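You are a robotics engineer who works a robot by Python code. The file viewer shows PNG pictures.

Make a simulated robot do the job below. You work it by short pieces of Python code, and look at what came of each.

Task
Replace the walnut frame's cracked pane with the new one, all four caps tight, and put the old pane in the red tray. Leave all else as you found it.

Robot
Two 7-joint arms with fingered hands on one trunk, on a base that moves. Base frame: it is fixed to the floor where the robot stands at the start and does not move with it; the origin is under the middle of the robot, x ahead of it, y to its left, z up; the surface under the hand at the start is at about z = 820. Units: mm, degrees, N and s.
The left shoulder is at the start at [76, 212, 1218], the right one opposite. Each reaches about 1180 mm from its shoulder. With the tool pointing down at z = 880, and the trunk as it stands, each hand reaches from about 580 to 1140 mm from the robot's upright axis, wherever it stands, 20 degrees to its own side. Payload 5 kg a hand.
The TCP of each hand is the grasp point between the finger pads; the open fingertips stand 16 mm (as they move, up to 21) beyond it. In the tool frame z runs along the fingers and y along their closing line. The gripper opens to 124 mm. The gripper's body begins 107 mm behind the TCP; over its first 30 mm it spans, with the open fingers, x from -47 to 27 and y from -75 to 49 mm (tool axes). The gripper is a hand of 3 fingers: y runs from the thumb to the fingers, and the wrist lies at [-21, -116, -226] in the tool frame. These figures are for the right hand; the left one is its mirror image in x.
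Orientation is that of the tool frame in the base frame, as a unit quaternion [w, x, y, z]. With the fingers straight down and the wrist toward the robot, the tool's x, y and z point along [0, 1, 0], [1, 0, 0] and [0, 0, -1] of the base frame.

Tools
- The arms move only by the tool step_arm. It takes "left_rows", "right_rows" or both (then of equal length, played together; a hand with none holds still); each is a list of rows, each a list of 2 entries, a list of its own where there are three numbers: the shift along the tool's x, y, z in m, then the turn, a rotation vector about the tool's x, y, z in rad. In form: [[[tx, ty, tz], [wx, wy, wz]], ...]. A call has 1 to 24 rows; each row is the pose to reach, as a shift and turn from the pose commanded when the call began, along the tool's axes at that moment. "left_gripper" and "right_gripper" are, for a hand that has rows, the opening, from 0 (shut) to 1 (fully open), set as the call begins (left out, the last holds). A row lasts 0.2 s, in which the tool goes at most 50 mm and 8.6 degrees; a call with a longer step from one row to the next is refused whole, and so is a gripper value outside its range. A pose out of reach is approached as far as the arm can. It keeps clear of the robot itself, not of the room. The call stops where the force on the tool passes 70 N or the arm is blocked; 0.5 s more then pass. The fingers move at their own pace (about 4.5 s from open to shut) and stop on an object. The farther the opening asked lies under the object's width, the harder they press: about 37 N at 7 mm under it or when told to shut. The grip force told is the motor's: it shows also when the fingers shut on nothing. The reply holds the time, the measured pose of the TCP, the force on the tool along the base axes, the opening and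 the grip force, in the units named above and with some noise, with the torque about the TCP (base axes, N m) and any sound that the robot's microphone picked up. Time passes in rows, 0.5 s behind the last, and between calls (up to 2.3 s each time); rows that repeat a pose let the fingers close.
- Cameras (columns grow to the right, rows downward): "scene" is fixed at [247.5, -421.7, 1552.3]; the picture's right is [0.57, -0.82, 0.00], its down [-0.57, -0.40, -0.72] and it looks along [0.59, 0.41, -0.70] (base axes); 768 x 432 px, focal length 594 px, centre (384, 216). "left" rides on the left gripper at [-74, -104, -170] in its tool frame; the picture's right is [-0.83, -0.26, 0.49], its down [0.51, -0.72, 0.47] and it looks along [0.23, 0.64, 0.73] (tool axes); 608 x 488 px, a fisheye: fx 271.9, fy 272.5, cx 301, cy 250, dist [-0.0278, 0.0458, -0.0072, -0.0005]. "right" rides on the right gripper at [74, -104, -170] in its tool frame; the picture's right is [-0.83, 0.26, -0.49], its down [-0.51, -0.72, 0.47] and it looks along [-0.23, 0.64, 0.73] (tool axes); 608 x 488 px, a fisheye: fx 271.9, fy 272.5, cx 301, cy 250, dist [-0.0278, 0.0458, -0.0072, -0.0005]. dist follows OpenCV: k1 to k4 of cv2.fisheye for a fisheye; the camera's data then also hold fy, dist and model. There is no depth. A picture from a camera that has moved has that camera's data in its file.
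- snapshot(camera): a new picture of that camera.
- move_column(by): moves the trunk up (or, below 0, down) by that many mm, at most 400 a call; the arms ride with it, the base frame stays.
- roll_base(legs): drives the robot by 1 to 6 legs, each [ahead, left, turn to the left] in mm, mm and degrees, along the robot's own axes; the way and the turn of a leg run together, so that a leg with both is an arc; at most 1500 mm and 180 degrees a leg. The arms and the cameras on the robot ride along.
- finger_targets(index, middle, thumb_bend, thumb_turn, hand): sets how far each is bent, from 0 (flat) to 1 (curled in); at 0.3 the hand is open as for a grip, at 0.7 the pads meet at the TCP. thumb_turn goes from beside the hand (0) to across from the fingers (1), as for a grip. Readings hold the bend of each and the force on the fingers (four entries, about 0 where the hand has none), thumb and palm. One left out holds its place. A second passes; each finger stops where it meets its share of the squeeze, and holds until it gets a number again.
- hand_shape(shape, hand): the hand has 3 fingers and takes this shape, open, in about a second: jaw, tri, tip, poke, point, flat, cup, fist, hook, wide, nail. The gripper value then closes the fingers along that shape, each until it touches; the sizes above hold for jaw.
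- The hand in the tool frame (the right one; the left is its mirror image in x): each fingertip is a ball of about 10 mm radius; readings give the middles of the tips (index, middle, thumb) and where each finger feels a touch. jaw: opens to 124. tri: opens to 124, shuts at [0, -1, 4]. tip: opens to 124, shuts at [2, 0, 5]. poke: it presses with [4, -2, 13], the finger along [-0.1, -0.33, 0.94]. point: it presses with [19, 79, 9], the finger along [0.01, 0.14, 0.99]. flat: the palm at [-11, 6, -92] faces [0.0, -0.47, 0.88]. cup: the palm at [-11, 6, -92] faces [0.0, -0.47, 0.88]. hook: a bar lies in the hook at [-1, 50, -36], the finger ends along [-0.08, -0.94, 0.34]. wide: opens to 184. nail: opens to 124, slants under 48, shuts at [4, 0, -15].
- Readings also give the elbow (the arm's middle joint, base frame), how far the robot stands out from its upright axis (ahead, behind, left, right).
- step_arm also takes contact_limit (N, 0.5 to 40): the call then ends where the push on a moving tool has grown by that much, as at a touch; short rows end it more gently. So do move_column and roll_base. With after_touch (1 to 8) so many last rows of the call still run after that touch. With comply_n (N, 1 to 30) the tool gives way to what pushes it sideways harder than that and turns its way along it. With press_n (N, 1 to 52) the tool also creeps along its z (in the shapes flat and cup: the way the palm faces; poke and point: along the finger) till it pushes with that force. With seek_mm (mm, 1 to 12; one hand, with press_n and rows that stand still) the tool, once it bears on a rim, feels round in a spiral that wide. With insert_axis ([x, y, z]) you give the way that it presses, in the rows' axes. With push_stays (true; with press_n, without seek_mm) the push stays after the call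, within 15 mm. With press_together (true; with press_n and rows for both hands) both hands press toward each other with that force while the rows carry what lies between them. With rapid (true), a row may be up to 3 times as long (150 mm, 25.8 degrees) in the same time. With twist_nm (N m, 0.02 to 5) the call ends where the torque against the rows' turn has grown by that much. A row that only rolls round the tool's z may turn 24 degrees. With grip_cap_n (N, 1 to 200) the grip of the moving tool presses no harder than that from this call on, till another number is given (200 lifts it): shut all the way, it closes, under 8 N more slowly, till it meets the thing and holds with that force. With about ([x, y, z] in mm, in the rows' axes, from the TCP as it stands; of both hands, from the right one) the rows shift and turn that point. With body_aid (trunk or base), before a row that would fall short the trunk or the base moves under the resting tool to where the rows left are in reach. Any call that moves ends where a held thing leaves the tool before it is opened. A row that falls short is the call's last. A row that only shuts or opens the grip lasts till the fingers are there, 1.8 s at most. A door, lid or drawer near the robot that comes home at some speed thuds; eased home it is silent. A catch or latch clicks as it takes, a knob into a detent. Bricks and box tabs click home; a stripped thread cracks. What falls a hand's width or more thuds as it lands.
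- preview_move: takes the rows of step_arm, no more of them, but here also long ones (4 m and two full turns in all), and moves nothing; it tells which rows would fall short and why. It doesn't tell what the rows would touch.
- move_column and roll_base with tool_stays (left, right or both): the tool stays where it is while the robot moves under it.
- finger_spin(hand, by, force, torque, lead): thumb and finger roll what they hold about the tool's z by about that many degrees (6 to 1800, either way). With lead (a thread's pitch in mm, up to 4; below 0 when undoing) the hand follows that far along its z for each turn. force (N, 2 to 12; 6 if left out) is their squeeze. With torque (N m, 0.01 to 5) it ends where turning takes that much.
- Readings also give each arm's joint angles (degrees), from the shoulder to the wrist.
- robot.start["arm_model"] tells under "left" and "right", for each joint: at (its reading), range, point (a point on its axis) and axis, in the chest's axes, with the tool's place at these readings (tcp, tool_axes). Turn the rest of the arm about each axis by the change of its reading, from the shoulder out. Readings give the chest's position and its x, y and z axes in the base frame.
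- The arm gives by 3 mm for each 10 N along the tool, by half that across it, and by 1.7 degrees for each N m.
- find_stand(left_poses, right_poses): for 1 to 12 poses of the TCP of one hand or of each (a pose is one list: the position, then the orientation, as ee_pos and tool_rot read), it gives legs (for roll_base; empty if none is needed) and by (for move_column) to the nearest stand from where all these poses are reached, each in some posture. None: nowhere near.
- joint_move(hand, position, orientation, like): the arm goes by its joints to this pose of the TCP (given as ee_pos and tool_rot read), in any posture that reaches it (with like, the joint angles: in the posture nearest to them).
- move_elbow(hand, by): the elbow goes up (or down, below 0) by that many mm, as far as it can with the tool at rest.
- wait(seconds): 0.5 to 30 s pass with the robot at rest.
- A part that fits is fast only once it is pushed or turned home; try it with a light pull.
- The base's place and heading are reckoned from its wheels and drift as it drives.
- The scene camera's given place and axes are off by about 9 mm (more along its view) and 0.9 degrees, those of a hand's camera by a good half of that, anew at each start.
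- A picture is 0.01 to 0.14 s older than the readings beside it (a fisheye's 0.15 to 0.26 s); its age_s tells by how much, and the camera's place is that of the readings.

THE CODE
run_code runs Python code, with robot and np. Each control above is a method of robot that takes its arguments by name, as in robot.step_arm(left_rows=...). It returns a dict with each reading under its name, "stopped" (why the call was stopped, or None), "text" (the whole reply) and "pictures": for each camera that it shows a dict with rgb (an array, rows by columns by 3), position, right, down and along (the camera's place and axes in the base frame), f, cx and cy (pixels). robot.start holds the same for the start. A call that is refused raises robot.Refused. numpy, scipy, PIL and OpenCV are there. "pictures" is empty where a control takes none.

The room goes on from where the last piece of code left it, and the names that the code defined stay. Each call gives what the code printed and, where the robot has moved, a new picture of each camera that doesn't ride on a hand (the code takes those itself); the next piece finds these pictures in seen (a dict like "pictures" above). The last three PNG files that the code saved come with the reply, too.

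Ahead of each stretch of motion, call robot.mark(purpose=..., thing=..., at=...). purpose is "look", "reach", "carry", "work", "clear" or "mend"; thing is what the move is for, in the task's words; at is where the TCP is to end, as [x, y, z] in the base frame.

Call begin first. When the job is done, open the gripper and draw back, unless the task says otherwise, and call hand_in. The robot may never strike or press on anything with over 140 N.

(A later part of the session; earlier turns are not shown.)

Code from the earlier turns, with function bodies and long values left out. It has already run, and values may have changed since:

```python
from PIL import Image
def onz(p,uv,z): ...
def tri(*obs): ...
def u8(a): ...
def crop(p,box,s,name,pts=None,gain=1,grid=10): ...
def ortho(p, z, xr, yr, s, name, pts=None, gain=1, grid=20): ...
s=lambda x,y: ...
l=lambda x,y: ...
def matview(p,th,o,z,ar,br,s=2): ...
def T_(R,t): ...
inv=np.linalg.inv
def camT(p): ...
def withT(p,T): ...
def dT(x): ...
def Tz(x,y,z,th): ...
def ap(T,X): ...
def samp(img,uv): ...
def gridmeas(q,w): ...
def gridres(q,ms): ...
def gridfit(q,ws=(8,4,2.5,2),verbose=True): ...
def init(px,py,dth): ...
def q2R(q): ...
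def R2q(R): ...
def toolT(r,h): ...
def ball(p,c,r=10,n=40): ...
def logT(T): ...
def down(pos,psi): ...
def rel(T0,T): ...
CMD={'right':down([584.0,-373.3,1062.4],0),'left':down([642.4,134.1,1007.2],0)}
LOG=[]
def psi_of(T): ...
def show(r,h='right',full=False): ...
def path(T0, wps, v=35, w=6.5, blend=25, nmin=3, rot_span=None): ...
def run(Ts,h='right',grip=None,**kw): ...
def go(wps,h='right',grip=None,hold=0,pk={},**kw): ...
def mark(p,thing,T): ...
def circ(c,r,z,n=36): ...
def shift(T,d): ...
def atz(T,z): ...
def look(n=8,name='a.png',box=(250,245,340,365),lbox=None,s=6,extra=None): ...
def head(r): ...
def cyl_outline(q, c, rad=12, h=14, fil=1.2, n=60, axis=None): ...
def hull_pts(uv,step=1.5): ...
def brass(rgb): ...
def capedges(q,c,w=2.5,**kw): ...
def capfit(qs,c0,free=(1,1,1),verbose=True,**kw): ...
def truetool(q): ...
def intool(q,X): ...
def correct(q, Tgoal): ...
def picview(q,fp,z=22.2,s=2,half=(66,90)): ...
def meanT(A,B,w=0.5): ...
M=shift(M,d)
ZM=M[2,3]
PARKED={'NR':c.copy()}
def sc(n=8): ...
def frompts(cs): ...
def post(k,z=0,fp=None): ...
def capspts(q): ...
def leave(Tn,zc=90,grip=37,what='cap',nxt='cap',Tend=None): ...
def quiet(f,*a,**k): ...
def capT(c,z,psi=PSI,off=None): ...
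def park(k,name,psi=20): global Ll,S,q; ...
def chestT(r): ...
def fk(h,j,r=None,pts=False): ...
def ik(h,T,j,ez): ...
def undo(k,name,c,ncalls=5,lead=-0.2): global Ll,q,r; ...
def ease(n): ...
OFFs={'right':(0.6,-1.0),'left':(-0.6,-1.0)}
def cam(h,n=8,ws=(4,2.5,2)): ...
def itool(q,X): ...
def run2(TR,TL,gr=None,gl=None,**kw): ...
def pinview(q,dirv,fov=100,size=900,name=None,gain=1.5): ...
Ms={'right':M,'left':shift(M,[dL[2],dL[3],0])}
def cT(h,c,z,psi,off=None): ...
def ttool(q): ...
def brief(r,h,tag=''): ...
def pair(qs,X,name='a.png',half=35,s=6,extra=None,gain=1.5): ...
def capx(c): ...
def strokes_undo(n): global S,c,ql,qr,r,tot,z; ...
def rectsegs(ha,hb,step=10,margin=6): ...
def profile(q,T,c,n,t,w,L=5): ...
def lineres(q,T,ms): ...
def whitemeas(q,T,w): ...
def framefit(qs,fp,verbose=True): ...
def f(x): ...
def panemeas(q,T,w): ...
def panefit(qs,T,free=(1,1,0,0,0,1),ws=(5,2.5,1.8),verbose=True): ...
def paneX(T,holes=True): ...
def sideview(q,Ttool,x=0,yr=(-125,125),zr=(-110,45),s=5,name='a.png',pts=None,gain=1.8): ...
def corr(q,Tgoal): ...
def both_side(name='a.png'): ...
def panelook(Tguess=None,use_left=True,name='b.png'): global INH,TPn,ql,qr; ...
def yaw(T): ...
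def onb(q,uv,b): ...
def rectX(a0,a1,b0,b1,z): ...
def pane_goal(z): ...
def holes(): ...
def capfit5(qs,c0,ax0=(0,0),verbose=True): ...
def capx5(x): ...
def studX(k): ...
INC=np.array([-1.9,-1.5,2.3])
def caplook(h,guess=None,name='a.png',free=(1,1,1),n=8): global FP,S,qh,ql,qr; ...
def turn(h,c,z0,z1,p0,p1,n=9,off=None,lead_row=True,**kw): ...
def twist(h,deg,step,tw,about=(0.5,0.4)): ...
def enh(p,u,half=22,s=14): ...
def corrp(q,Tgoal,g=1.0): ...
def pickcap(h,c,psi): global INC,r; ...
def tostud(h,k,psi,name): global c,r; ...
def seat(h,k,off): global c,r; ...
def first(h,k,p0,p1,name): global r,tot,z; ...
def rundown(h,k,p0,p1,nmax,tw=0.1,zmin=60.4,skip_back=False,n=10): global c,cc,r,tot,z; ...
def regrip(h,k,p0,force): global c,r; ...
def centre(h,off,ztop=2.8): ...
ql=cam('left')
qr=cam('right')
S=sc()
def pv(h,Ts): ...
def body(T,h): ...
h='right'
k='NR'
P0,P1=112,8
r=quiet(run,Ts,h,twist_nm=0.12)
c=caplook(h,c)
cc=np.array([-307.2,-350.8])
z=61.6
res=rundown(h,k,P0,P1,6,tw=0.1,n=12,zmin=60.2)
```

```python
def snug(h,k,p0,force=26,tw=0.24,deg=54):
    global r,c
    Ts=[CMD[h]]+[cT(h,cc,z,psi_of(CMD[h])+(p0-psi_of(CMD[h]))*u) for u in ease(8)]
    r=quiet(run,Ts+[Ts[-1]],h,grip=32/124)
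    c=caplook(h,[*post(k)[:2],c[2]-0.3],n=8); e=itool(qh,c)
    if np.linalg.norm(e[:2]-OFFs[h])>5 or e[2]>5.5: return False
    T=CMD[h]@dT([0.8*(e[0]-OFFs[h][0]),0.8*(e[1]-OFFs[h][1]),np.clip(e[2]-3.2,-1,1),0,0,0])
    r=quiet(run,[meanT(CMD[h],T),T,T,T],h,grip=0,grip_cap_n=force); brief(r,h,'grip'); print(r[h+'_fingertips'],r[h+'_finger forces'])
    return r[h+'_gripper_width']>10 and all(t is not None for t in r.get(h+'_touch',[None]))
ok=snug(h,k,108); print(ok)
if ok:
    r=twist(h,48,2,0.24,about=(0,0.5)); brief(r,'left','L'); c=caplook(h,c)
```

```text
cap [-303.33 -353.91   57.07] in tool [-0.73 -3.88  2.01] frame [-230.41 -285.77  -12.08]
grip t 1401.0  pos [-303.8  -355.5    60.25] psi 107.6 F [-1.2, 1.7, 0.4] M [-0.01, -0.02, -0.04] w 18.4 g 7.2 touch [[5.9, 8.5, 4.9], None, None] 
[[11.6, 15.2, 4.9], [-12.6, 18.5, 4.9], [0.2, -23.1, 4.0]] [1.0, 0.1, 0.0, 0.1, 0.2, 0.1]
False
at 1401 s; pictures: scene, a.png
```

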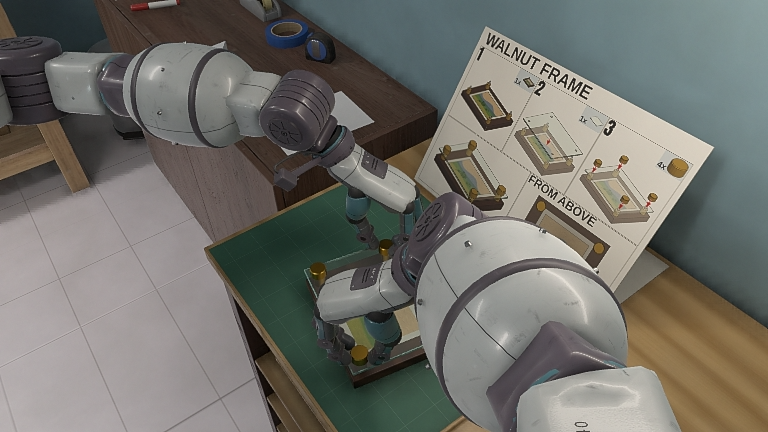

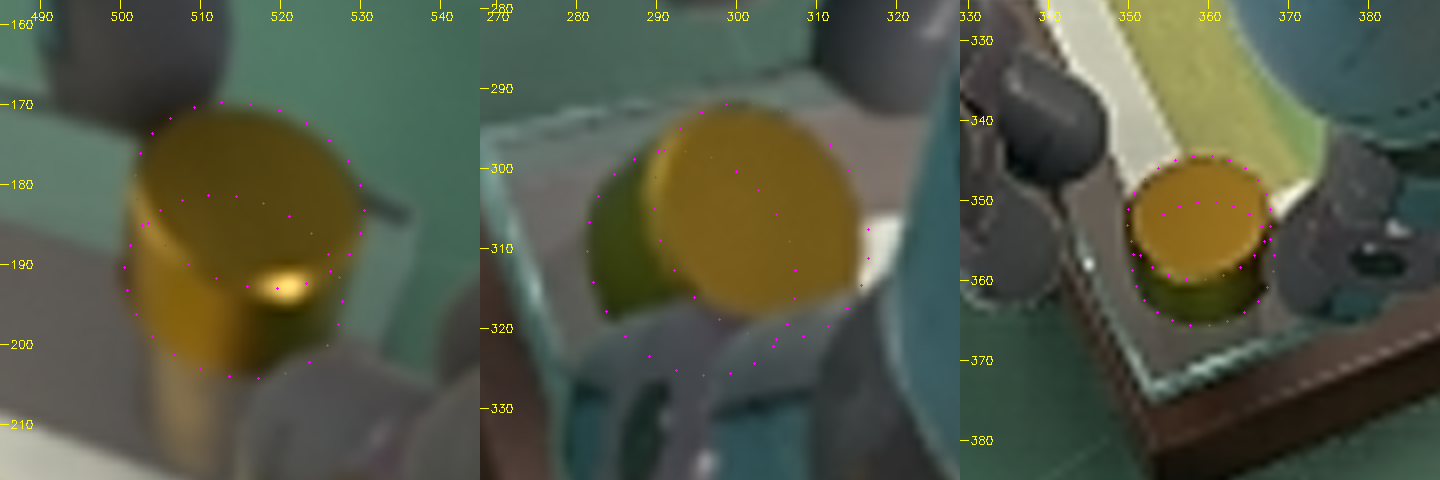

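```python
c=caplook(h,c,name='b.png'); e=itool(qh,c)
if np.linalg.norm(e[:2]-OFFs[h])<2.5 and e[2]<4.5:
    r=twist(h,48,2,0.24,about=(0,0.5)); brief(r,'left','L'); c=caplook(h,c)
```

```text
cap [-303.25 -353.79   57.2 ] in tool [-0.14  0.06  3.37] frame [-230.37 -285.73  -12.07]
twist t 1408.5 stopped in row 24 (right hand): the torque grew by the amount asked; the commanded pose is now the measured on pos [-303.44 -356.22   60.15] psi 65.2 F [-2.4, 0.8, 1.5] M [-0.07, 0.07, 0.16] w 14.4 g 25.6 touch [[4.9, 7.6, 4.4], [-11.4, 12.1, 5.0], [1.5, -10.1, 5.2]] 
    [[11.4, 10.7, 4.0], [-13.3, 18.6, 5.0], [4.3, -16.8, 3.1]] [9.3, 15.2, 0.1, 0.0, 19.2, 0.1] turned 42.8
L t 1408.5 stopped in row 24 (right hand): the torque grew by the amount asked; the commanded pose is now the measured on pos [-159.72 -217.31   61.95] psi -62.8 F [2.4, -0.1, -0.2] M [0.03, -0.01, 0.03] w 15.9 g 8.0 touch [[-6.8, 10.5, 5.3], [8.9, 11.9, 5.1], [1.3, -10.4, 4.0]] 
   cap [-298.   -354.3    54.06] in tool [-5.99  0.92  6.49] frame [-228.22 -285.72  -11.52]
at 1408 s; pictures: scene, b.png, a.png
```

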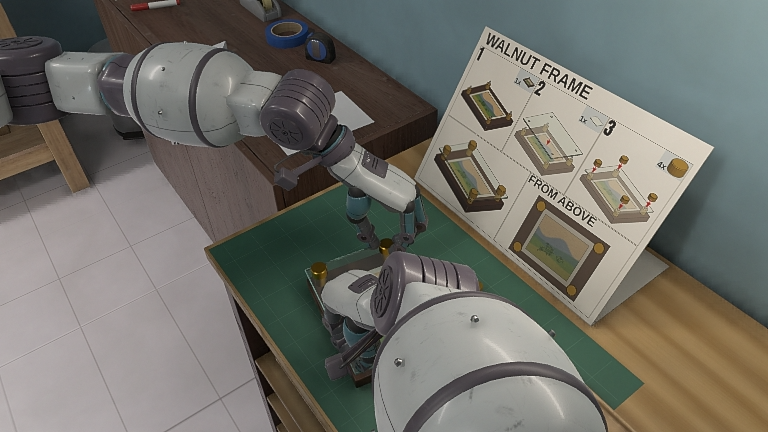

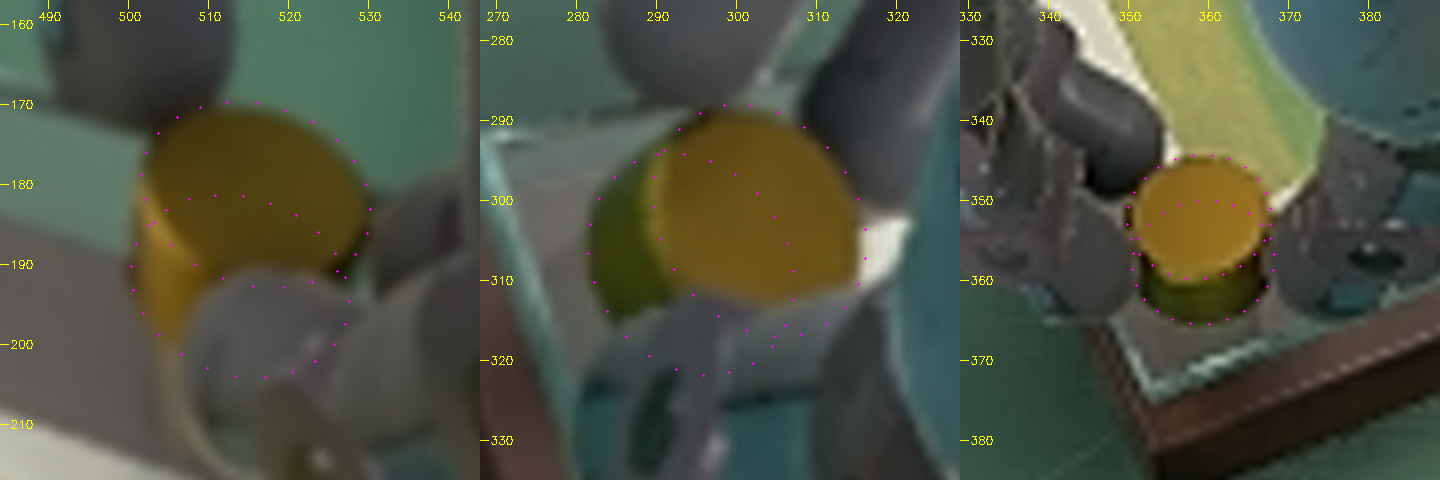

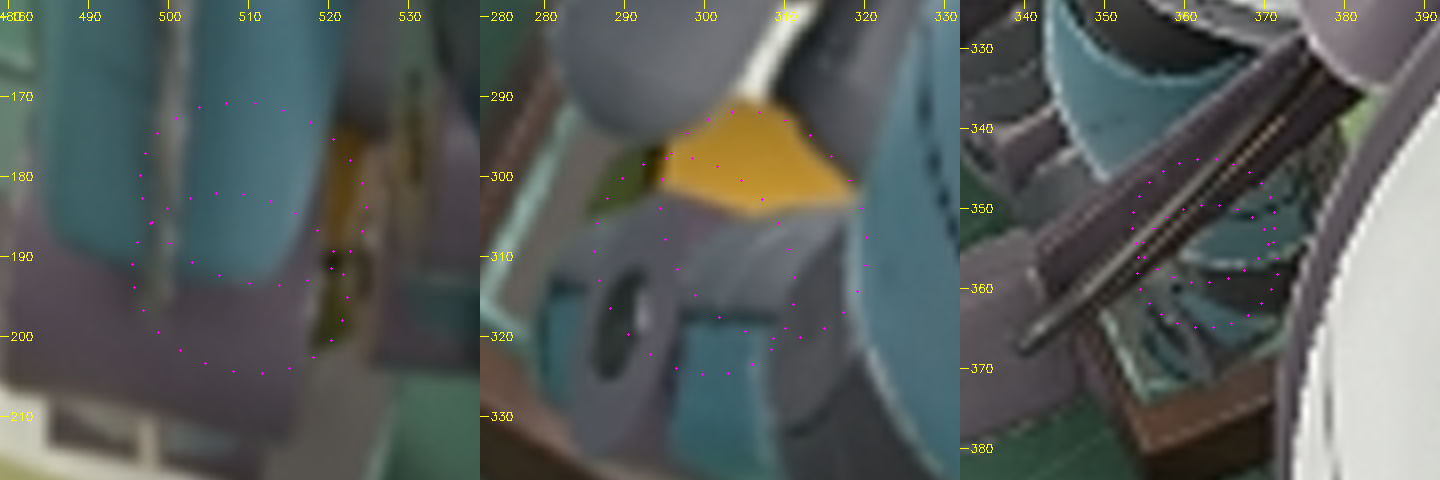

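```python
seen_t=set()
for r_ in LOG:
    if r_['t'] in seen_t or not(690<r_['t']<760): continue
    seen_t.add(r_['t']); brief(r_,'left')
print([r_['text'].split('\n')[-3:] for r_ in LOG if r_['t'] in (28.9,338.7)])
```

```text
 t 691.6 the wrist has no room to roll pos [-336.96  -73.27  187.35] psi 0.0 F [-0.6, -0.4, -0.3] M [0.01, -0.01, 0.02] w 123.6 g 0.0 touch None {'fingers rolled': 0.0, 'strokes': 0}
 t 693.1  pos [-337.    -73.18  187.35] psi 0.0 F [0.6, -0.3, 0.2] M [0.03, 0.04, 0.03] w 123.6 g 0.2 touch None 
 t 694.7  pos [-337.18  -73.24  187.55] psi 0.0 F [0.6, 0.4, -0.9] M [0.0, -0.02, -0.03] w 123.6 g 0.2 touch None 
 t 696.0  pos [-336.9   -73.46  187.55] psi 0.0 F [1.3, 0.1, 0.4] M [-0.02, -0.01, -0.02] w 123.6 g 0.2 touch None 
[['chest axes: [[0.8764, 0.0, -0.4815], [0.0, 1.0, 0.0], [0.4815, 0.0, 0.8764]]', 'fingers rolled: -120.0', 'strokes: 2'], ['chest axes: [[0.8759, 0.0, -0.4825], [0.0, 1.0, 0.0], [0.4825, 0.0, 0.8759]]', 'fingers rolled: -360.0', 'strokes: 6']]
at 1408 s; pictures: none, as the robot has not moved
```

```python
T0=CMD[h]; A=dT([-3,1,0,0,0,0])
Ts=[T0@A@dT([0,0,0,0,0,a])@inv(A)@dT([-2.2*min(1,a/8),0,0,0,0,0]) for a in np.arange(2,16.1,2)]
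r=quiet(run,Ts,h,twist_nm=0.09)
if r['stopped']: CMD[h]=toolT(r,h)
brief(r,h,'twist'); print(r[h+'_fingertips'],r[h+'_finger forces'],'turned %.1f'%(psi_of(T0)-psi_of(toolT(r,h)))); brief(r,'left','L')
c=caplook(h,[*post(k)[:2],57.1],free=(1,1,0))
```

```text
twist t 1410.9  pos [-302.18 -354.08   65.85] psi 48.8 F [-2.0, 3.7, 11.6] M [-0.03, 0.06, -0.04] w 13.3 g 4.8 touch [None, [-9.9, 10.7, 9.6], [1.5, -10.9, 10.1]] 
[[11.4, 10.7, 4.0], [-12.8, 16.1, 3.8], [4.5, -12.7, 1.2]] [0.0, 3.4, 0.0, 0.0, 9.1, 0.0] turned 16.4
L t 1410.9  pos [-159.94 -216.97   62.05] psi -62.8 F [3.0, 0.0, -0.7] M [0.02, -0.03, 0.02] w 15.8 g 8.5 touch [[-7.5, 9.7, 5.6], [9.1, 12.1, 5.3], [1.3, -10.3, 3.8]] 
   cap [-298.75 -355.2    57.1 ] in tool [-4.24 -0.72  8.69] frame [-227.71 -285.95  -10.99]
at 1411 s; pictures: scene, a.png
```

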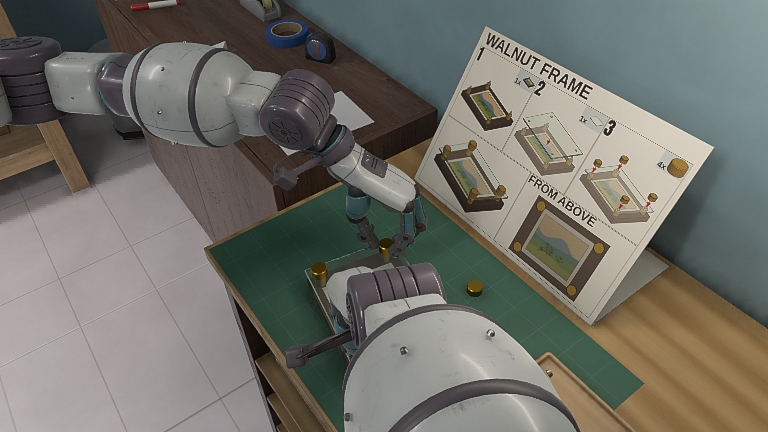

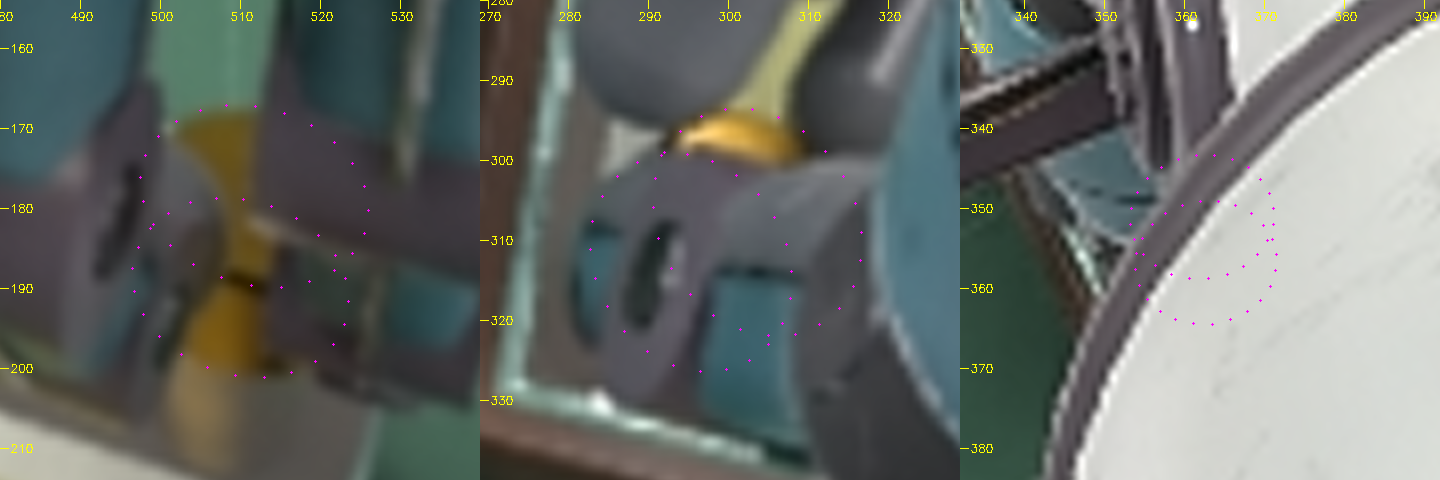

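```python
pn=post(k); cc=pn[:2]-[0.2,3.0]; z=59.6
mark('mend','near right cap',cT(h,pn,60,108))
T0=CMD[h]; p_=psi_of(T0); a0=ap(inv(Ms[h])@T0,[0,0.6,0])
Ts=[shift(T0,[0,0,2.5]),shift(T0,[0,0,3])]+[cT(h,a0[:2]+(cc-a0[:2])*min(1,1.6*u),63+(z-63)*u,p_+(108-p_)*u) for u in ease(9)]
r=quiet(run,Ts+[Ts[-1]],h,grip=35/124); brief(r,h,'back')
c=caplook(h,[*post(k)[:2],57.1]); e=itool(qh,c)
```

```text
back t 1413.4  pos [-299.17 -358.43   60.65] psi 107.6 F [-0.3, -0.9, 0.3] M [0.0, -0.02, -0.01] w 34.0 g 0.1 touch None 
   cap [-299.44 -355.43   56.98] in tool [-1.31 -0.08  2.87] frame [-227.79 -286.02  -11.11]
at 1413 s; pictures: scene, a.png
```

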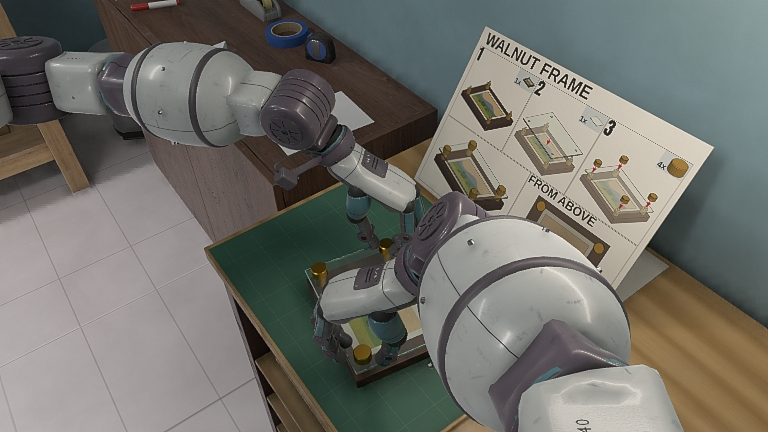

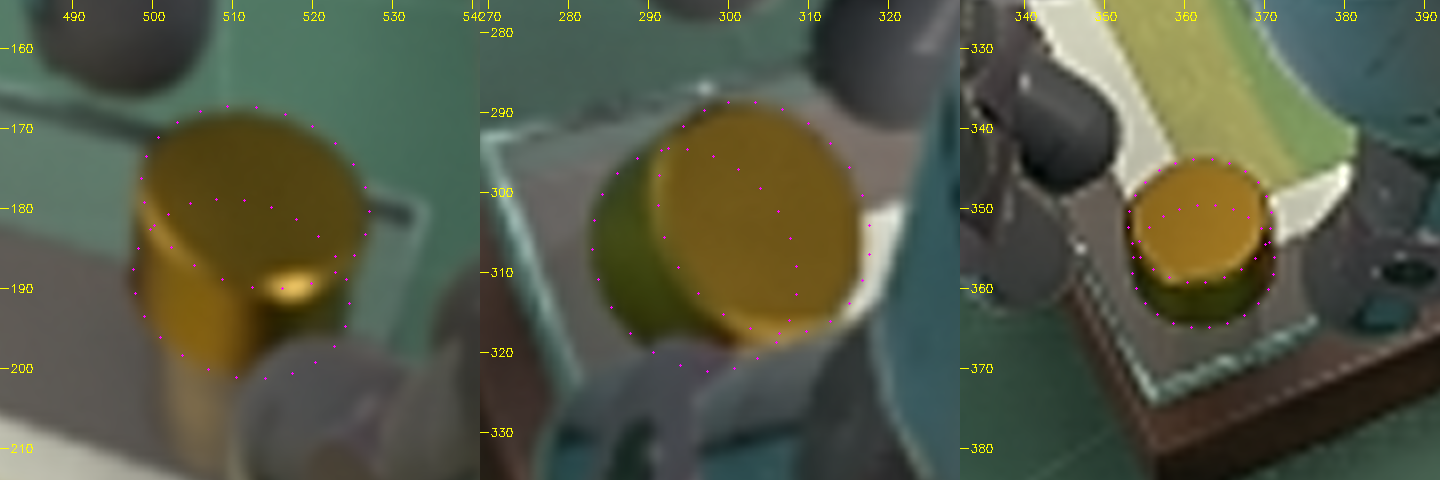

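```python
T=CMD[h]@dT([-1.8,-0.5,0.6,0,0,0])
r=quiet(run,[meanT(CMD[h],T)]+[T]*7,h,grip=0,grip_cap_n=22); brief(r,h,'grip'); print(r[h+'_fingertips'],r[h+'_finger forces'])
c=caplook(h,c,name='b.png'); e=itool(qh,c)
if r[h+'_gripper_width']>10 and all(t is not None for t in r.get(h+'_touch',[None])) and e[2]<4:
    r=twist(h,28,2,float(np.clip(0.22-r[h+'_torque'][2],0.15,0.28)),about=(0,0.5)); brief(r,'left','L')
```

```text
grip t 1416.2  pos [-298.   -358.44   58.25] psi 107.6 F [-0.6, -0.9, -0.9] M [-0.02, 0.02, -0.03] w 15.0 g 15.0 touch [[7.4, 11.4, 3.5], [-7.5, 11.3, 5.5], [-0.1, -11.8, 4.3]] 
[[12.0, 15.3, 3.3], [-13.0, 17.5, 4.8], [0.8, -20.3, 5.0]] [7.2, 8.7, 0.0, 0.1, 16.3, 0.0]
   cap [-299.38 -355.47   56.97] in tool [0.07 0.51 1.25] frame [-227.77 -286.06  -11.09]
twist t 1420.5 stopped in row 13 (right hand): the torque grew by the amount asked; the commanded pose is now the measured on pos [-298.26 -358.     58.35] psi 84.8 F [-2.0, 0.1, -0.7] M [0.02, 0.0, 0.22] w 14.0 g 22.5 touch [[8.2, 10.0, 4.5], [-8.8, 12.4, 5.4], [-0.9, -9.9, 2.7]] 
    [[13.7, 14.2, 4.2], [-13.0, 17.5, 4.8], [-0.9, -17.5, 2.6]] [16.9, 13.3, 0.1, 0.1, 20.3, 0.0] turned 23.2
L t 1420.5 stopped in row 13 (right hand): the torque grew by the amount asked; the commanded pose is now the measured on pos [-158.65 -217.04   62.85] psi -62.8 F [2.2, -0.1, 0.6] M [0.02, 0.01, 0.03] w 17.9 g 8.1 touch [[-5.8, 10.6, 5.3], [8.6, 12.9, 5.4], [0.5, -10.1, 4.6]]
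at 1420 s; pictures: scene, b.png
```

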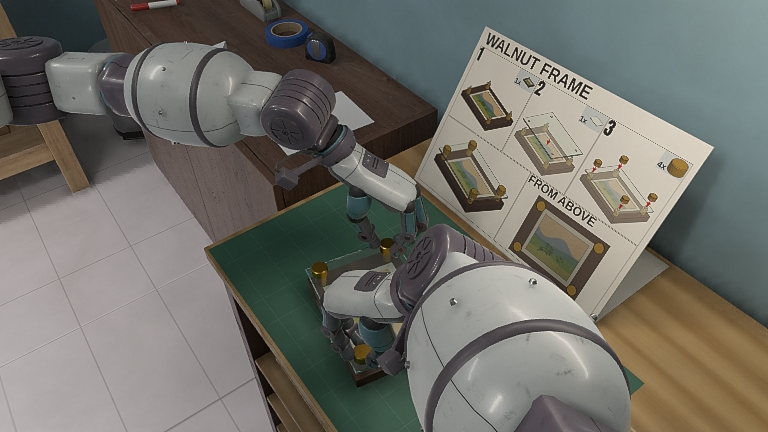

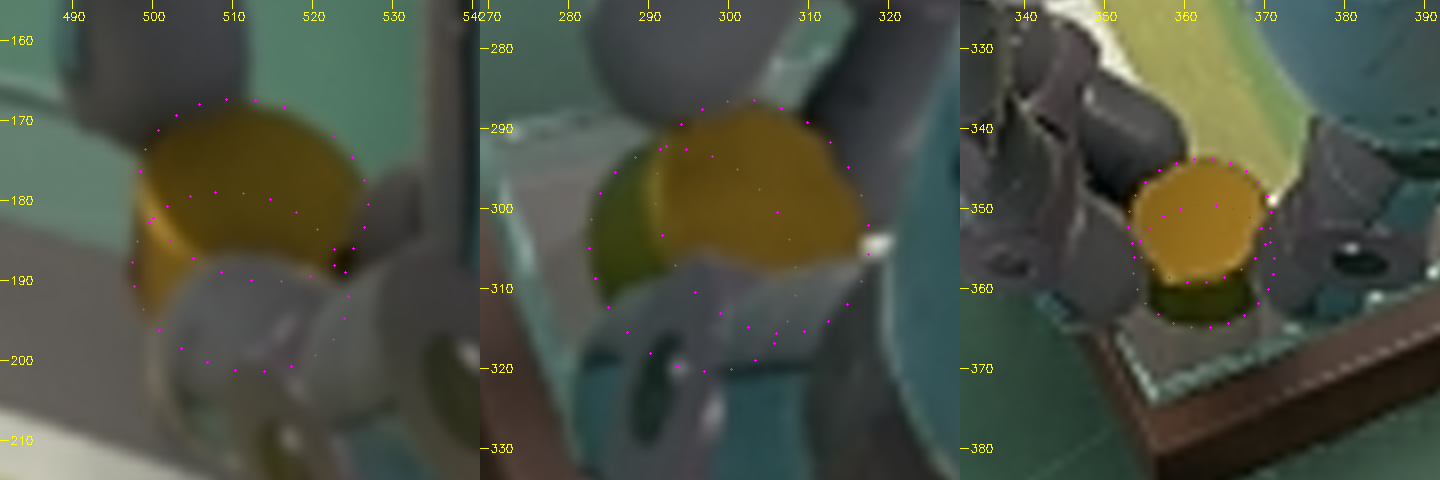

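```python
mark('clear','near right cap',atz(CMD[h],ZM+100))
r=quiet(run,[shift(CMD[h],[0,0,1.2])]*2,h,grip=38/124); brief(r,h,'open')
k='FR'; PSI=36; c=PARKED[k].copy()
Th=cT(h,c-[0.5,1.5,0],40.5,PSI); mark('reach','cap for the far right post',cT(h,c,16.7,PSI))
r=quiet(go,[atz(CMD[h],ZM+100),cT(h,[-175,-385],100,PSI),atz(Th,ZM+88),Th],h,hold=3,pk=dict(v=26,w=7.5,blend=25,rot_span=(25,120)))
brief(r,h,'hover'); brief(r,'left','L')
c=caplook(h,c)
Image.fromarray(np.hstack([u8(ql['rgb']),u8(qr['rgb'])])).save('h.png')
```

```text
open t 1421.3  pos [-298.38 -357.94   59.75] psi 84.4 F [-1.1, 0.0, -1.1] M [0.01, 0.0, 0.01] w 17.4 g 0.1 touch [[6.0, 10.6, 4.7], [-8.0, 11.5, 6.0], [-1.1, -10.2, 4.2]] 
hover t 1425.9  pos [ -77.65 -341.14   40.45] psi 35.5 F [-0.2, -0.3, 0.2] M [0.01, 0.02, -0.02] w 38.6 g 0.0 touch None 
L t 1425.9  pos [-158.87 -217.01   62.85] psi -62.8 F [0.6, -0.3, -0.4] M [0.02, -0.02, 0.01] w 17.9 g 7.8 touch [[-6.9, 9.3, 4.9], [9.7, 12.0, 5.0], [0.5, -10.6, 4.3]] 
   cap [ -76.63 -339.31   14.12] in tool [ 1.62  3.02 27.03] frame [-227.58 -285.59  -11.75]
at 1426 s; pictures: scene, a.png, h.png
```

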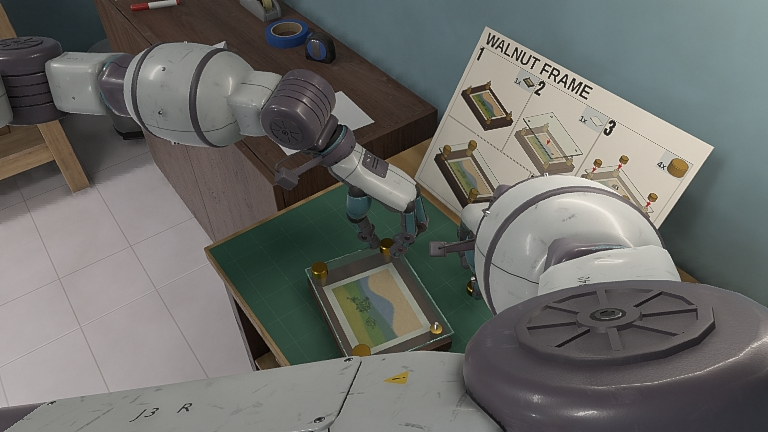

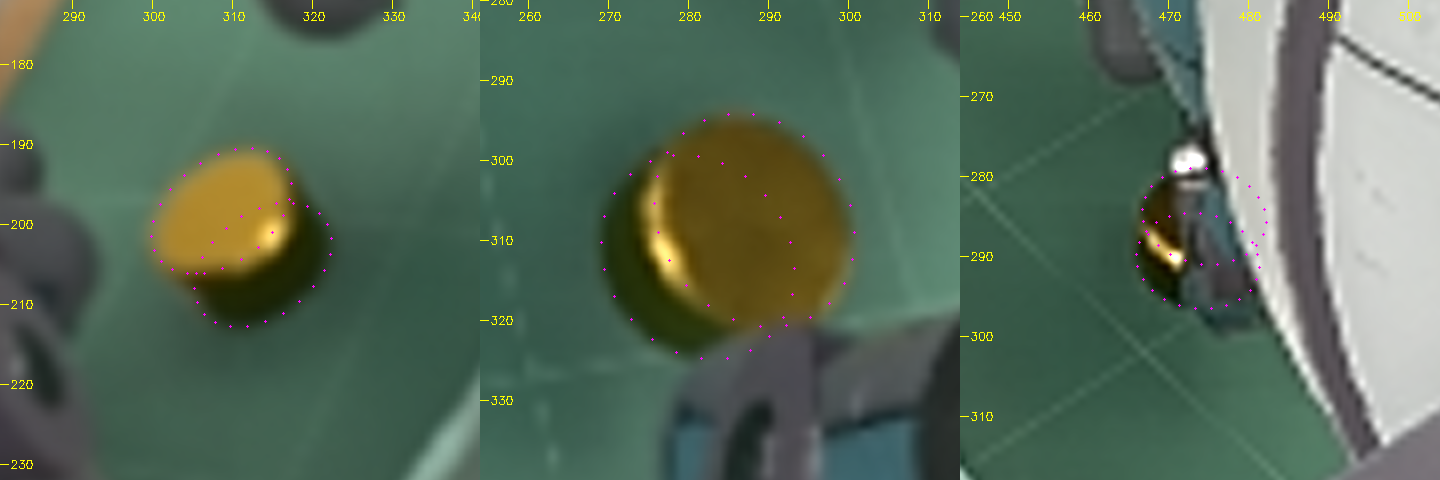

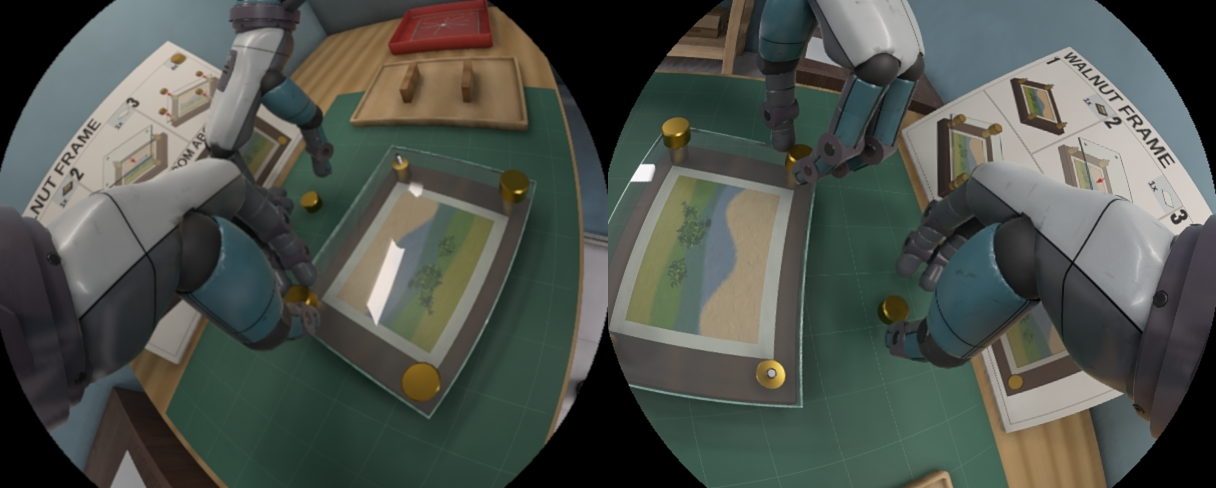

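```python
print(r['right_joint angles'],r['right_elbow'])
_,pp=fk('right',r['right_joint angles'],pts=True); print(pp, np.linalg.norm(pp-[247.5,-421.7,1552.3],axis=1))
seen_t=set()
for r_ in LOG[-14:]:
    if r_['t'] in seen_t: continue
    seen_t.add(r_['t']); print(r_['t'],r_['right_joint angles'],r_['right_elbow'])
print(max((r_['right_elbow'][2],r_['t'],r_['right_elbow']) for r_ in LOG if r_['t']<1400))
```

```text
[-28.0, 123.7, 29.0, 101.1, 112.3, -18.6, -12.2] [380.7, -445.4, 1331.2]
[[ 129.04   25.72 1207.56]
 [ 128.66  -57.98 1207.56]
 [ 195.24 -177.76 1250.42]
 [ 379.83 -447.47 1331.69]
 [ 501.71 -415.49 1258.26]
 [ 713.99 -289.17 1087.57]
 [ 740.95 -269.95 1043.7 ]] [577.12 515.04 391.63 258.54 388.74 671.68 724.7 ]
1381.0 [-22.0, 102.5, 28.5, 141.4, 38.2, -51.7, 73.6] [238.5, -523.0, 1268.0]
1384.5 [-29.4, 113.8, 38.3, 115.6, 134.2, -56.8, -90.4] [323.2, -487.9, 1295.2]
1388.5 [-17.3, 102.7, 25.6, 141.9, 39.6, -51.7, 73.3] [235.7, -522.0, 1265.2]
1391.9 [-28.3, 113.8, 37.5, 115.9, 134.2, -56.6, -90.3] [322.4, -489.8, 1295.9]
1396.0 [-16.5, 103.0, 24.8, 141.7, 40.0, -51.3, 73.3] [238.3, -523.8, 1271.0]
1399.7 [-27.8, 113.2, 36.5, 116.4, 133.6, -54.3, -87.1] [315.5, -494.2, 1296.9]
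1401.0 [-27.6, 113.0, 36.5, 116.1, 133.6, -54.8, -87.3] [315.4, -489.9, 1296.3]
1408.5 [-11.5, 104.7, 20.5, 127.1, 108.2, -33.1, -34.9] [237.6, -516.9, 1288.0]
1410.9 [-4.4, 104.2, 13.2, 131.6, 85.8, -29.0, -1.4] [226.5, -521.9, 1292.7]
1413.4 [-27.4, 113.1, 36.1, 115.7, 133.8, -55.0, -87.6] [316.7, -494.0, 1297.7]
1416.2 [-27.6, 113.3, 36.2, 115.4, 133.9, -54.8, -87.8] [314.9, -489.2, 1298.2]
1420.5 [-21.1, 107.7, 30.0, 120.7, 126.0, -42.5, -65.2] [272.5, -512.3, 1288.9]
1421.3 [-20.7, 107.6, 29.8, 120.9, 125.7, -42.5, -64.6] [271.6, -509.9, 1287.4]
1425.9 [-28.0, 123.7, 29.0, 101.1, 112.3, -18.6, -12.2] [380.7, -445.4, 1331.2]
(1475.5, 0.9, [130.4, -611.4, 1475.5])
at 1426 s; pictures: none, as the robot has not moved
```

```python
r=robot.move_elbow(hand='right',by=-110); quiet(show,r,h); brief(r,h,'elbow'); print(r['right_joint angles'],r['right_elbow']); head(r)
c=caplook(h,c)
print('cmd',CMD[h][:3,3],'meas',r['right_ee_pos'],'cam',ttool(qr)[:3,3])
x=robot.preview_move(right_rows=[[[0,0,0],[0,0,0]]]); print(x['text']); print(ap(CMD[h],r['right_fingertips']),ap(toolT(r,h),r['right_fingertips']))
```

```text
elbow t 1427.7  pos [ -77.94 -341.23   40.85] psi 35.5 F [-0.2, 0.2, -0.6] M [-0.01, 0.0, 0.04] w 38.6 g 0.0 touch None 
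[-49.7, 113.2, 61.6, 101.1, 93.3, -34.3, -4.3] [341.3, -485.4, 1230.7]
left_touch: [[-6.5, 11.4, 5.3], [9.1, 12.5, 5.1], [0.8, -9.2, 4.3]]
   cap [ -76.68 -339.29   14.16] in tool [ 1.59  2.89 27.21] frame [-227.41 -285.74  -11.97]
cmd [ 796.48 -203.82  862.15] meas [796.3, -203.5, 862.5] cam [ 796.82 -204.97  863.03]
every row is in reach
right fingertips at the last pose, as now bent (base frame): [[813.0, -178.0, 857.0], [826.0, -199.0, 857.0], [772.0, -222.0, 860.0]]
[[ 813.68 -177.47  857.65]
 [ 826.85 -198.32  857.45]
 [ 772.   -221.85  859.65]] [[ 813.74 -177.33  857.94]
 [ 826.72 -198.29  857.81]
 [ 771.66 -221.32  860.03]]
at 1428 s; pictures: scene, a.png
```

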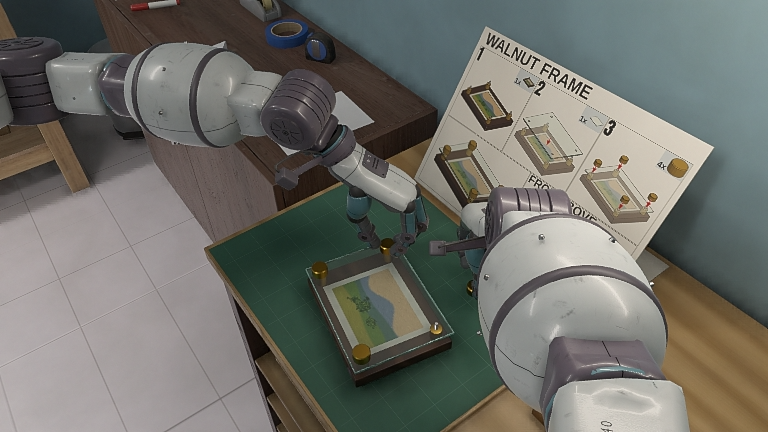

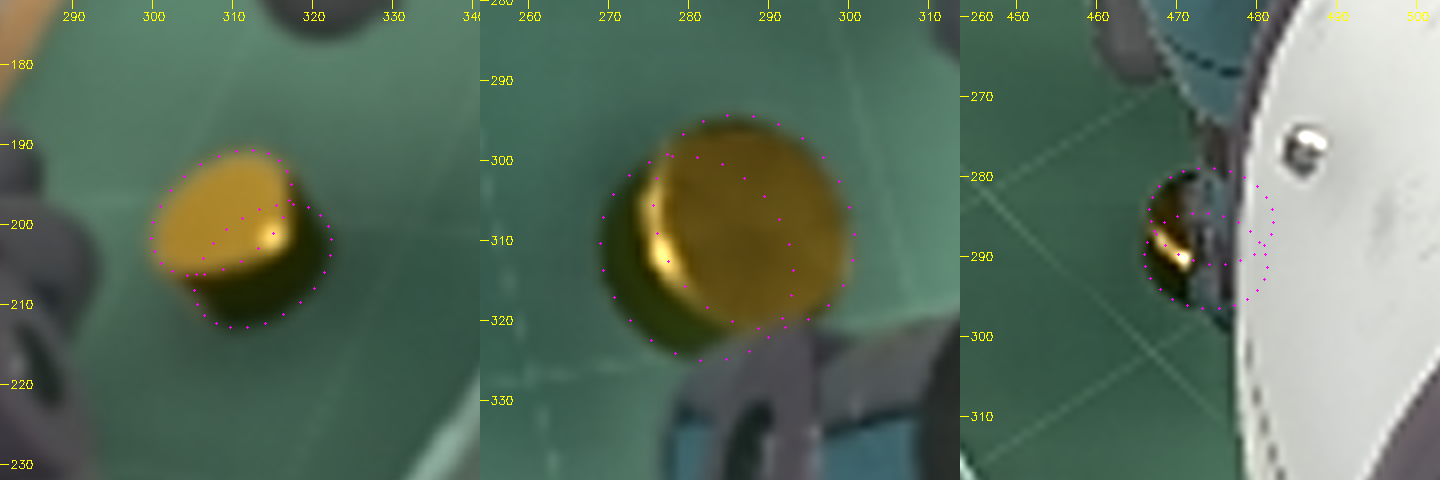

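```python
ok=pickcap(h,c,PSI); print(ok,INC)
if ok:
    Ta=cT(h,post(k)-[0,3,0],68+INC[2],P0,off=INC); T0=CMD[h]
    mark('carry','cap for the far right post',atz(Ta,ZM+64))
    r=quiet(go,[atz(T0,ZM+75),cT(h,[-115,-388],98,70),atz(Ta,ZM+98),Ta],h,hold=3,pk=dict(v=22,w=7.5,blend=20,rot_span=(55,10)))
    brief(r,h,'over'); brief(r,'left','L'); print(r['right_joint angles'],r['right_elbow'])
    c=caplook(h); print('off stud',c-post(k),'cmd',CMD[h][:3,3],'meas',r['right_ee_pos'],'cam',ttool(qr)[:3,3])
    pair([ql,qr,S],post(k,45),'b.png',extra=np.vstack([studX(k),circ(post(k),9,20,20)]),half=24,s=10,gain=1.6)
Image.fromarray(np.hstack([u8(ql['rgb']),u8(qr['rgb'])])).save('h.png')
```

```text
t 1429.7 stop: None | pos [797.2, -203.5, 837.5] psi 35.49 tilt [-0.05 -0.1 ] F [0.7, -0.1, -0.9] M [0.02, 0.03, -0.05] w 38.6 g 0.2
   tips [[11.2, 29.4, 4.5], [-13.4, 27.8, 4.7], [-0.2, -30.4, 2.5]] ff [0.0, 0.1, 0.1, 0.1, 0.0, 0.0] bend [0.58, 0.58, 0.58, 1.0]
    {'left_touch': [[-6.7, 9.9, 4.6], [9.1, 13.1, 5.6], [1.2, -9.5, 2.7]], "right joints allow a turn about the tool's z of": [0.0, -170.0]}
t 1431.8 stop: None | pos [797.2, -203.5, 837.7] psi 35.49 tilt [ 0.05 -0.15] F [-0.4, -0.7, -0.6] M [-0.01, 0.01, 0.0] w 17.3 g 6.6
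   tips [[11.9, 16.2, 4.2], [-11.5, 17.3, 5.2], [-0.2, -20.8, 3.5]] ff [2.1, 3.8, 0.0, 0.0, 5.8, 0.0] bend [0.66, 0.65, 0.64, 1.0]
    {'left_mean force': [1.41, -1.28, 0.01], 'left_touch': [[-6.9, 10.3, 3.9], [9.0, 13.1, 4.4], [0.6, -9.7, 3.8]], 'right_mean force': [-0.01, 0.15, 0.22], 'right_touch': [[6.5, 8.5, 4.8], [-8.9, 10.1, 4.6], [-0.9, -12.3, 4.9]], "right joints allow a turn about the tool's z of": [0.0, -170.0]}
   cap [ -77.51 -340.52   14.12] in tool [ 0.48 -0.48  3.  ] frame [-227.44 -285.73  -11.98]
True [ 0.48 -0.48  3.  ]
over t 1437.0  pos [-189.92 -379.99   69.95] psi 111.5 F [-0.9, 1.1, -0.7] M [0.01, -0.01, 0.05] w 16.4 g 8.0 touch [[7.3, 9.3, 4.8], [-7.0, 10.2, 5.2], [-1.3, -12.2, 4.0]] 
L t 1437.0  pos [-158.52 -217.1    62.75] psi -62.8 F [1.9, -1.0, 0.6] M [-0.02, -0.01, 0.02] w 18.3 g 7.9 touch [[-6.3, 9.3, 3.7], [9.3, 13.4, 5.3], [1.8, -10.7, 3.6]] 
[-49.7, 114.3, 64.7, 97.1, 131.0, -72.5, -93.1] [352.2, -483.2, 1234.6]
   cap [-191.34 -378.5    67.42] in tool [ 0.98 -0.28  2.91] frame [-227.42 -285.69  -11.95]
off stud [-2.7  -0.78 67.42] cmd [ 678.96 -203.41  892.65] meas [677.8, -202.9, 891.6] cam [ 677.76 -200.39  891.98]
at 1437 s; pictures: scene, a.png, b.png, h.png
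```

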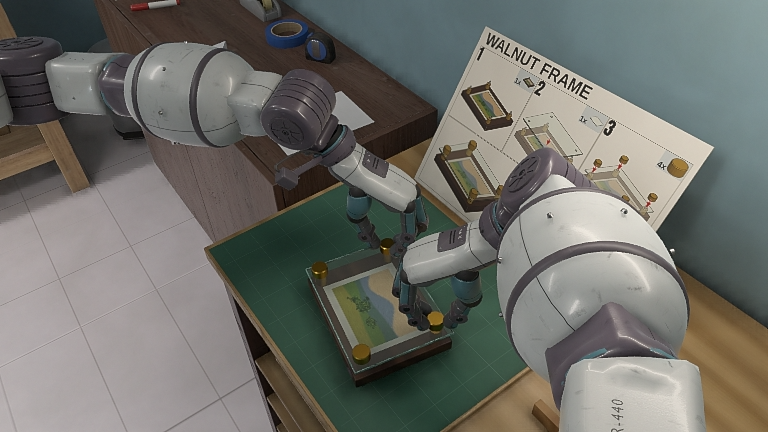

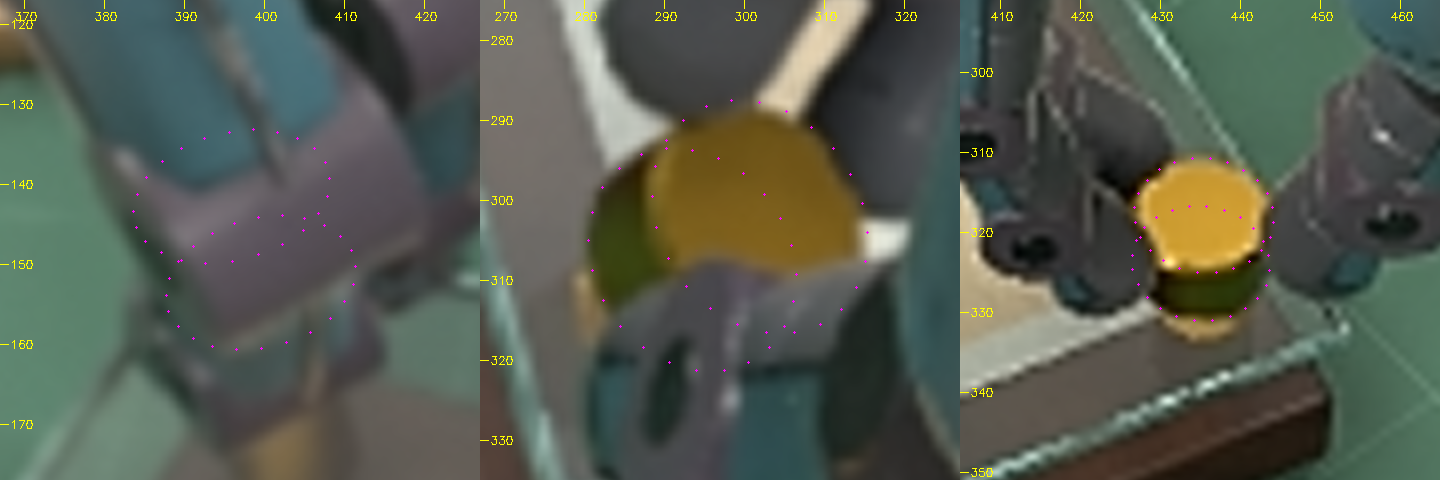

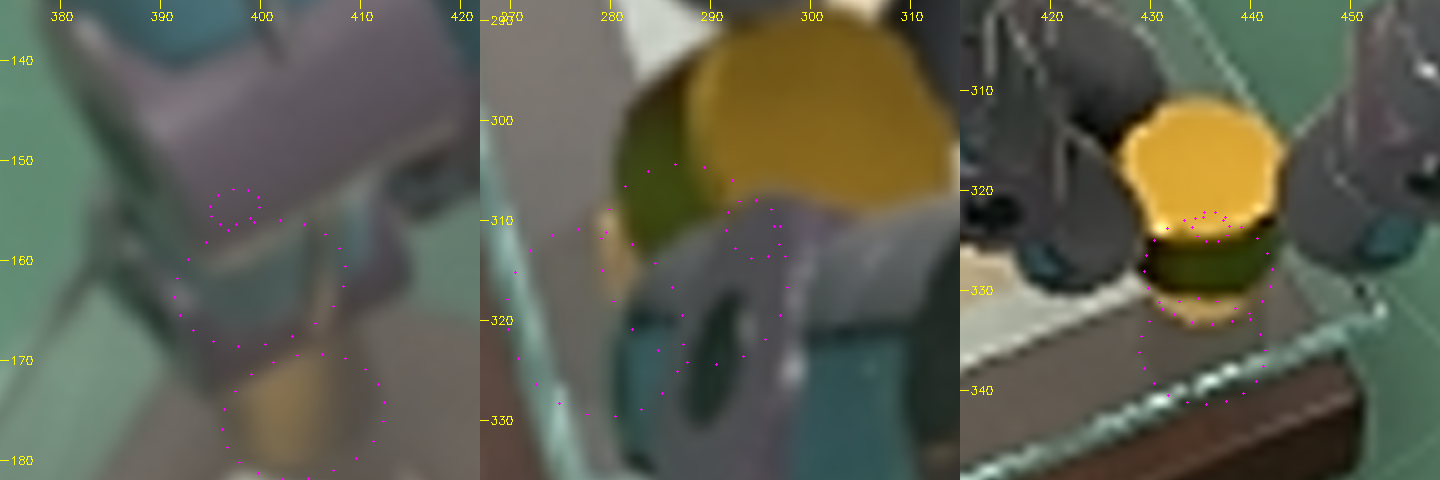

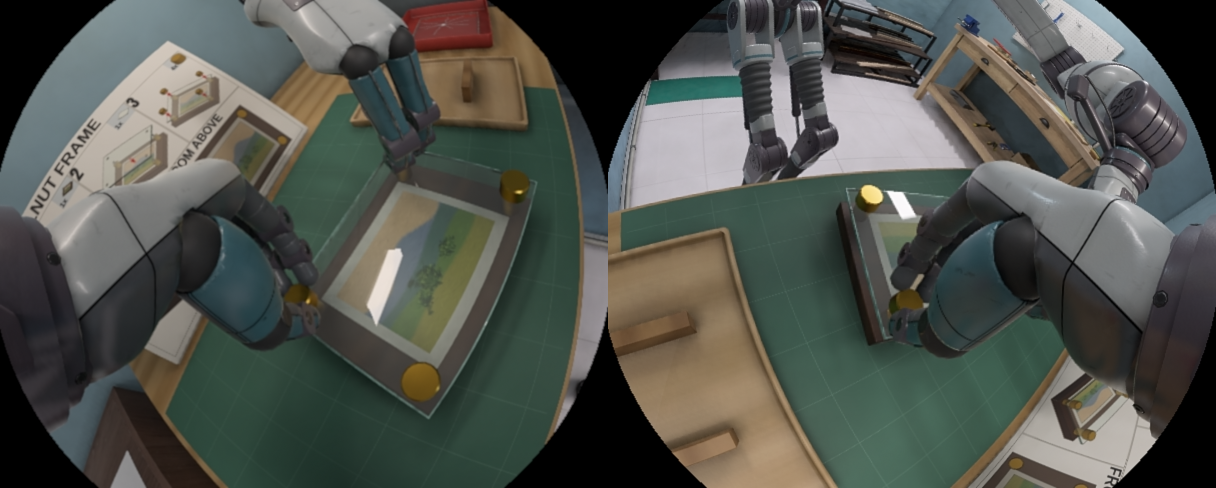

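```python
o_=(c-post(k))[:2]
d=M[:3,:3]@np.array([-o_[0]*0.9,-o_[1]*0.9,-0.3])
r=quiet(run,[shift(CMD[h],d*u) for u in (0.5,1,1)],h)
c=caplook(h,name='b.png'); o_=(c-post(k))[:2]; print('off stud',c-post(k))
if np.linalg.norm(o_)<1.6:
    seat(h,k,o_*0.7); print('cmd',CMD[h][:3,3],'meas',r['right_ee_pos'],'cam',ttool(qr)[:3,3])
```

```text
cap [-189.46 -378.31   67.89] in tool [ 1.02 -0.32  2.95] frame [-227.41 -285.69  -11.95]
off stud [-0.83 -0.6  67.89]
t 1439.8 stop: stopped in row 8 (right hand): the force on the tool changed by as much as was asked; the commanded pose now lies on the row's line, as far along as the tool got | pos [681.0, -204.1, 888.8] psi 111.45 tilt [ 0.16 -0.2 ] F [-1.2, 0.0, -3.5] M [-0.05, 0.0, 0.03] w 16.4 g 7.4
   tips [[12.4, 15.9, 4.7], [-11.5, 17.3, 5.2], [1.4, -20.8, 3.1]] ff [2.6, 5.3, 0.1, 0.1, 6.4, 0.0] bend [0.66, 0.65, 0.64, 1.0]
    {'left_touch': [[-6.9, 10.1, 3.6], [9.3, 11.9, 4.1], [1.1, -9.7, 4.1]], 'right_touch': [[7.8, 10.4, 6.2], [-8.2, 10.6, 5.5], [-0.5, -11.4, 6.3]], "right joints allow a turn about the tool's z of": [230.0, -110.0], 'stopped in row 8 (right hand)': "the force on the tool changed by as much as was asked; the commanded pose now lies on the row's line, as far along as the tool got"}
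   cap [-187.63 -378.15   61.93] in tool [1.01 0.15 4.44] frame [-227.08 -286.06  -11.47]
off stud [-0.11 -0.39 61.93]
cmd [ 682.17 -203.35  888.8 ] meas [681.0, -204.1, 888.8] cam [ 681.56 -201.67  888.02]
at 1440 s; pictures: scene, b.png, a.png
```

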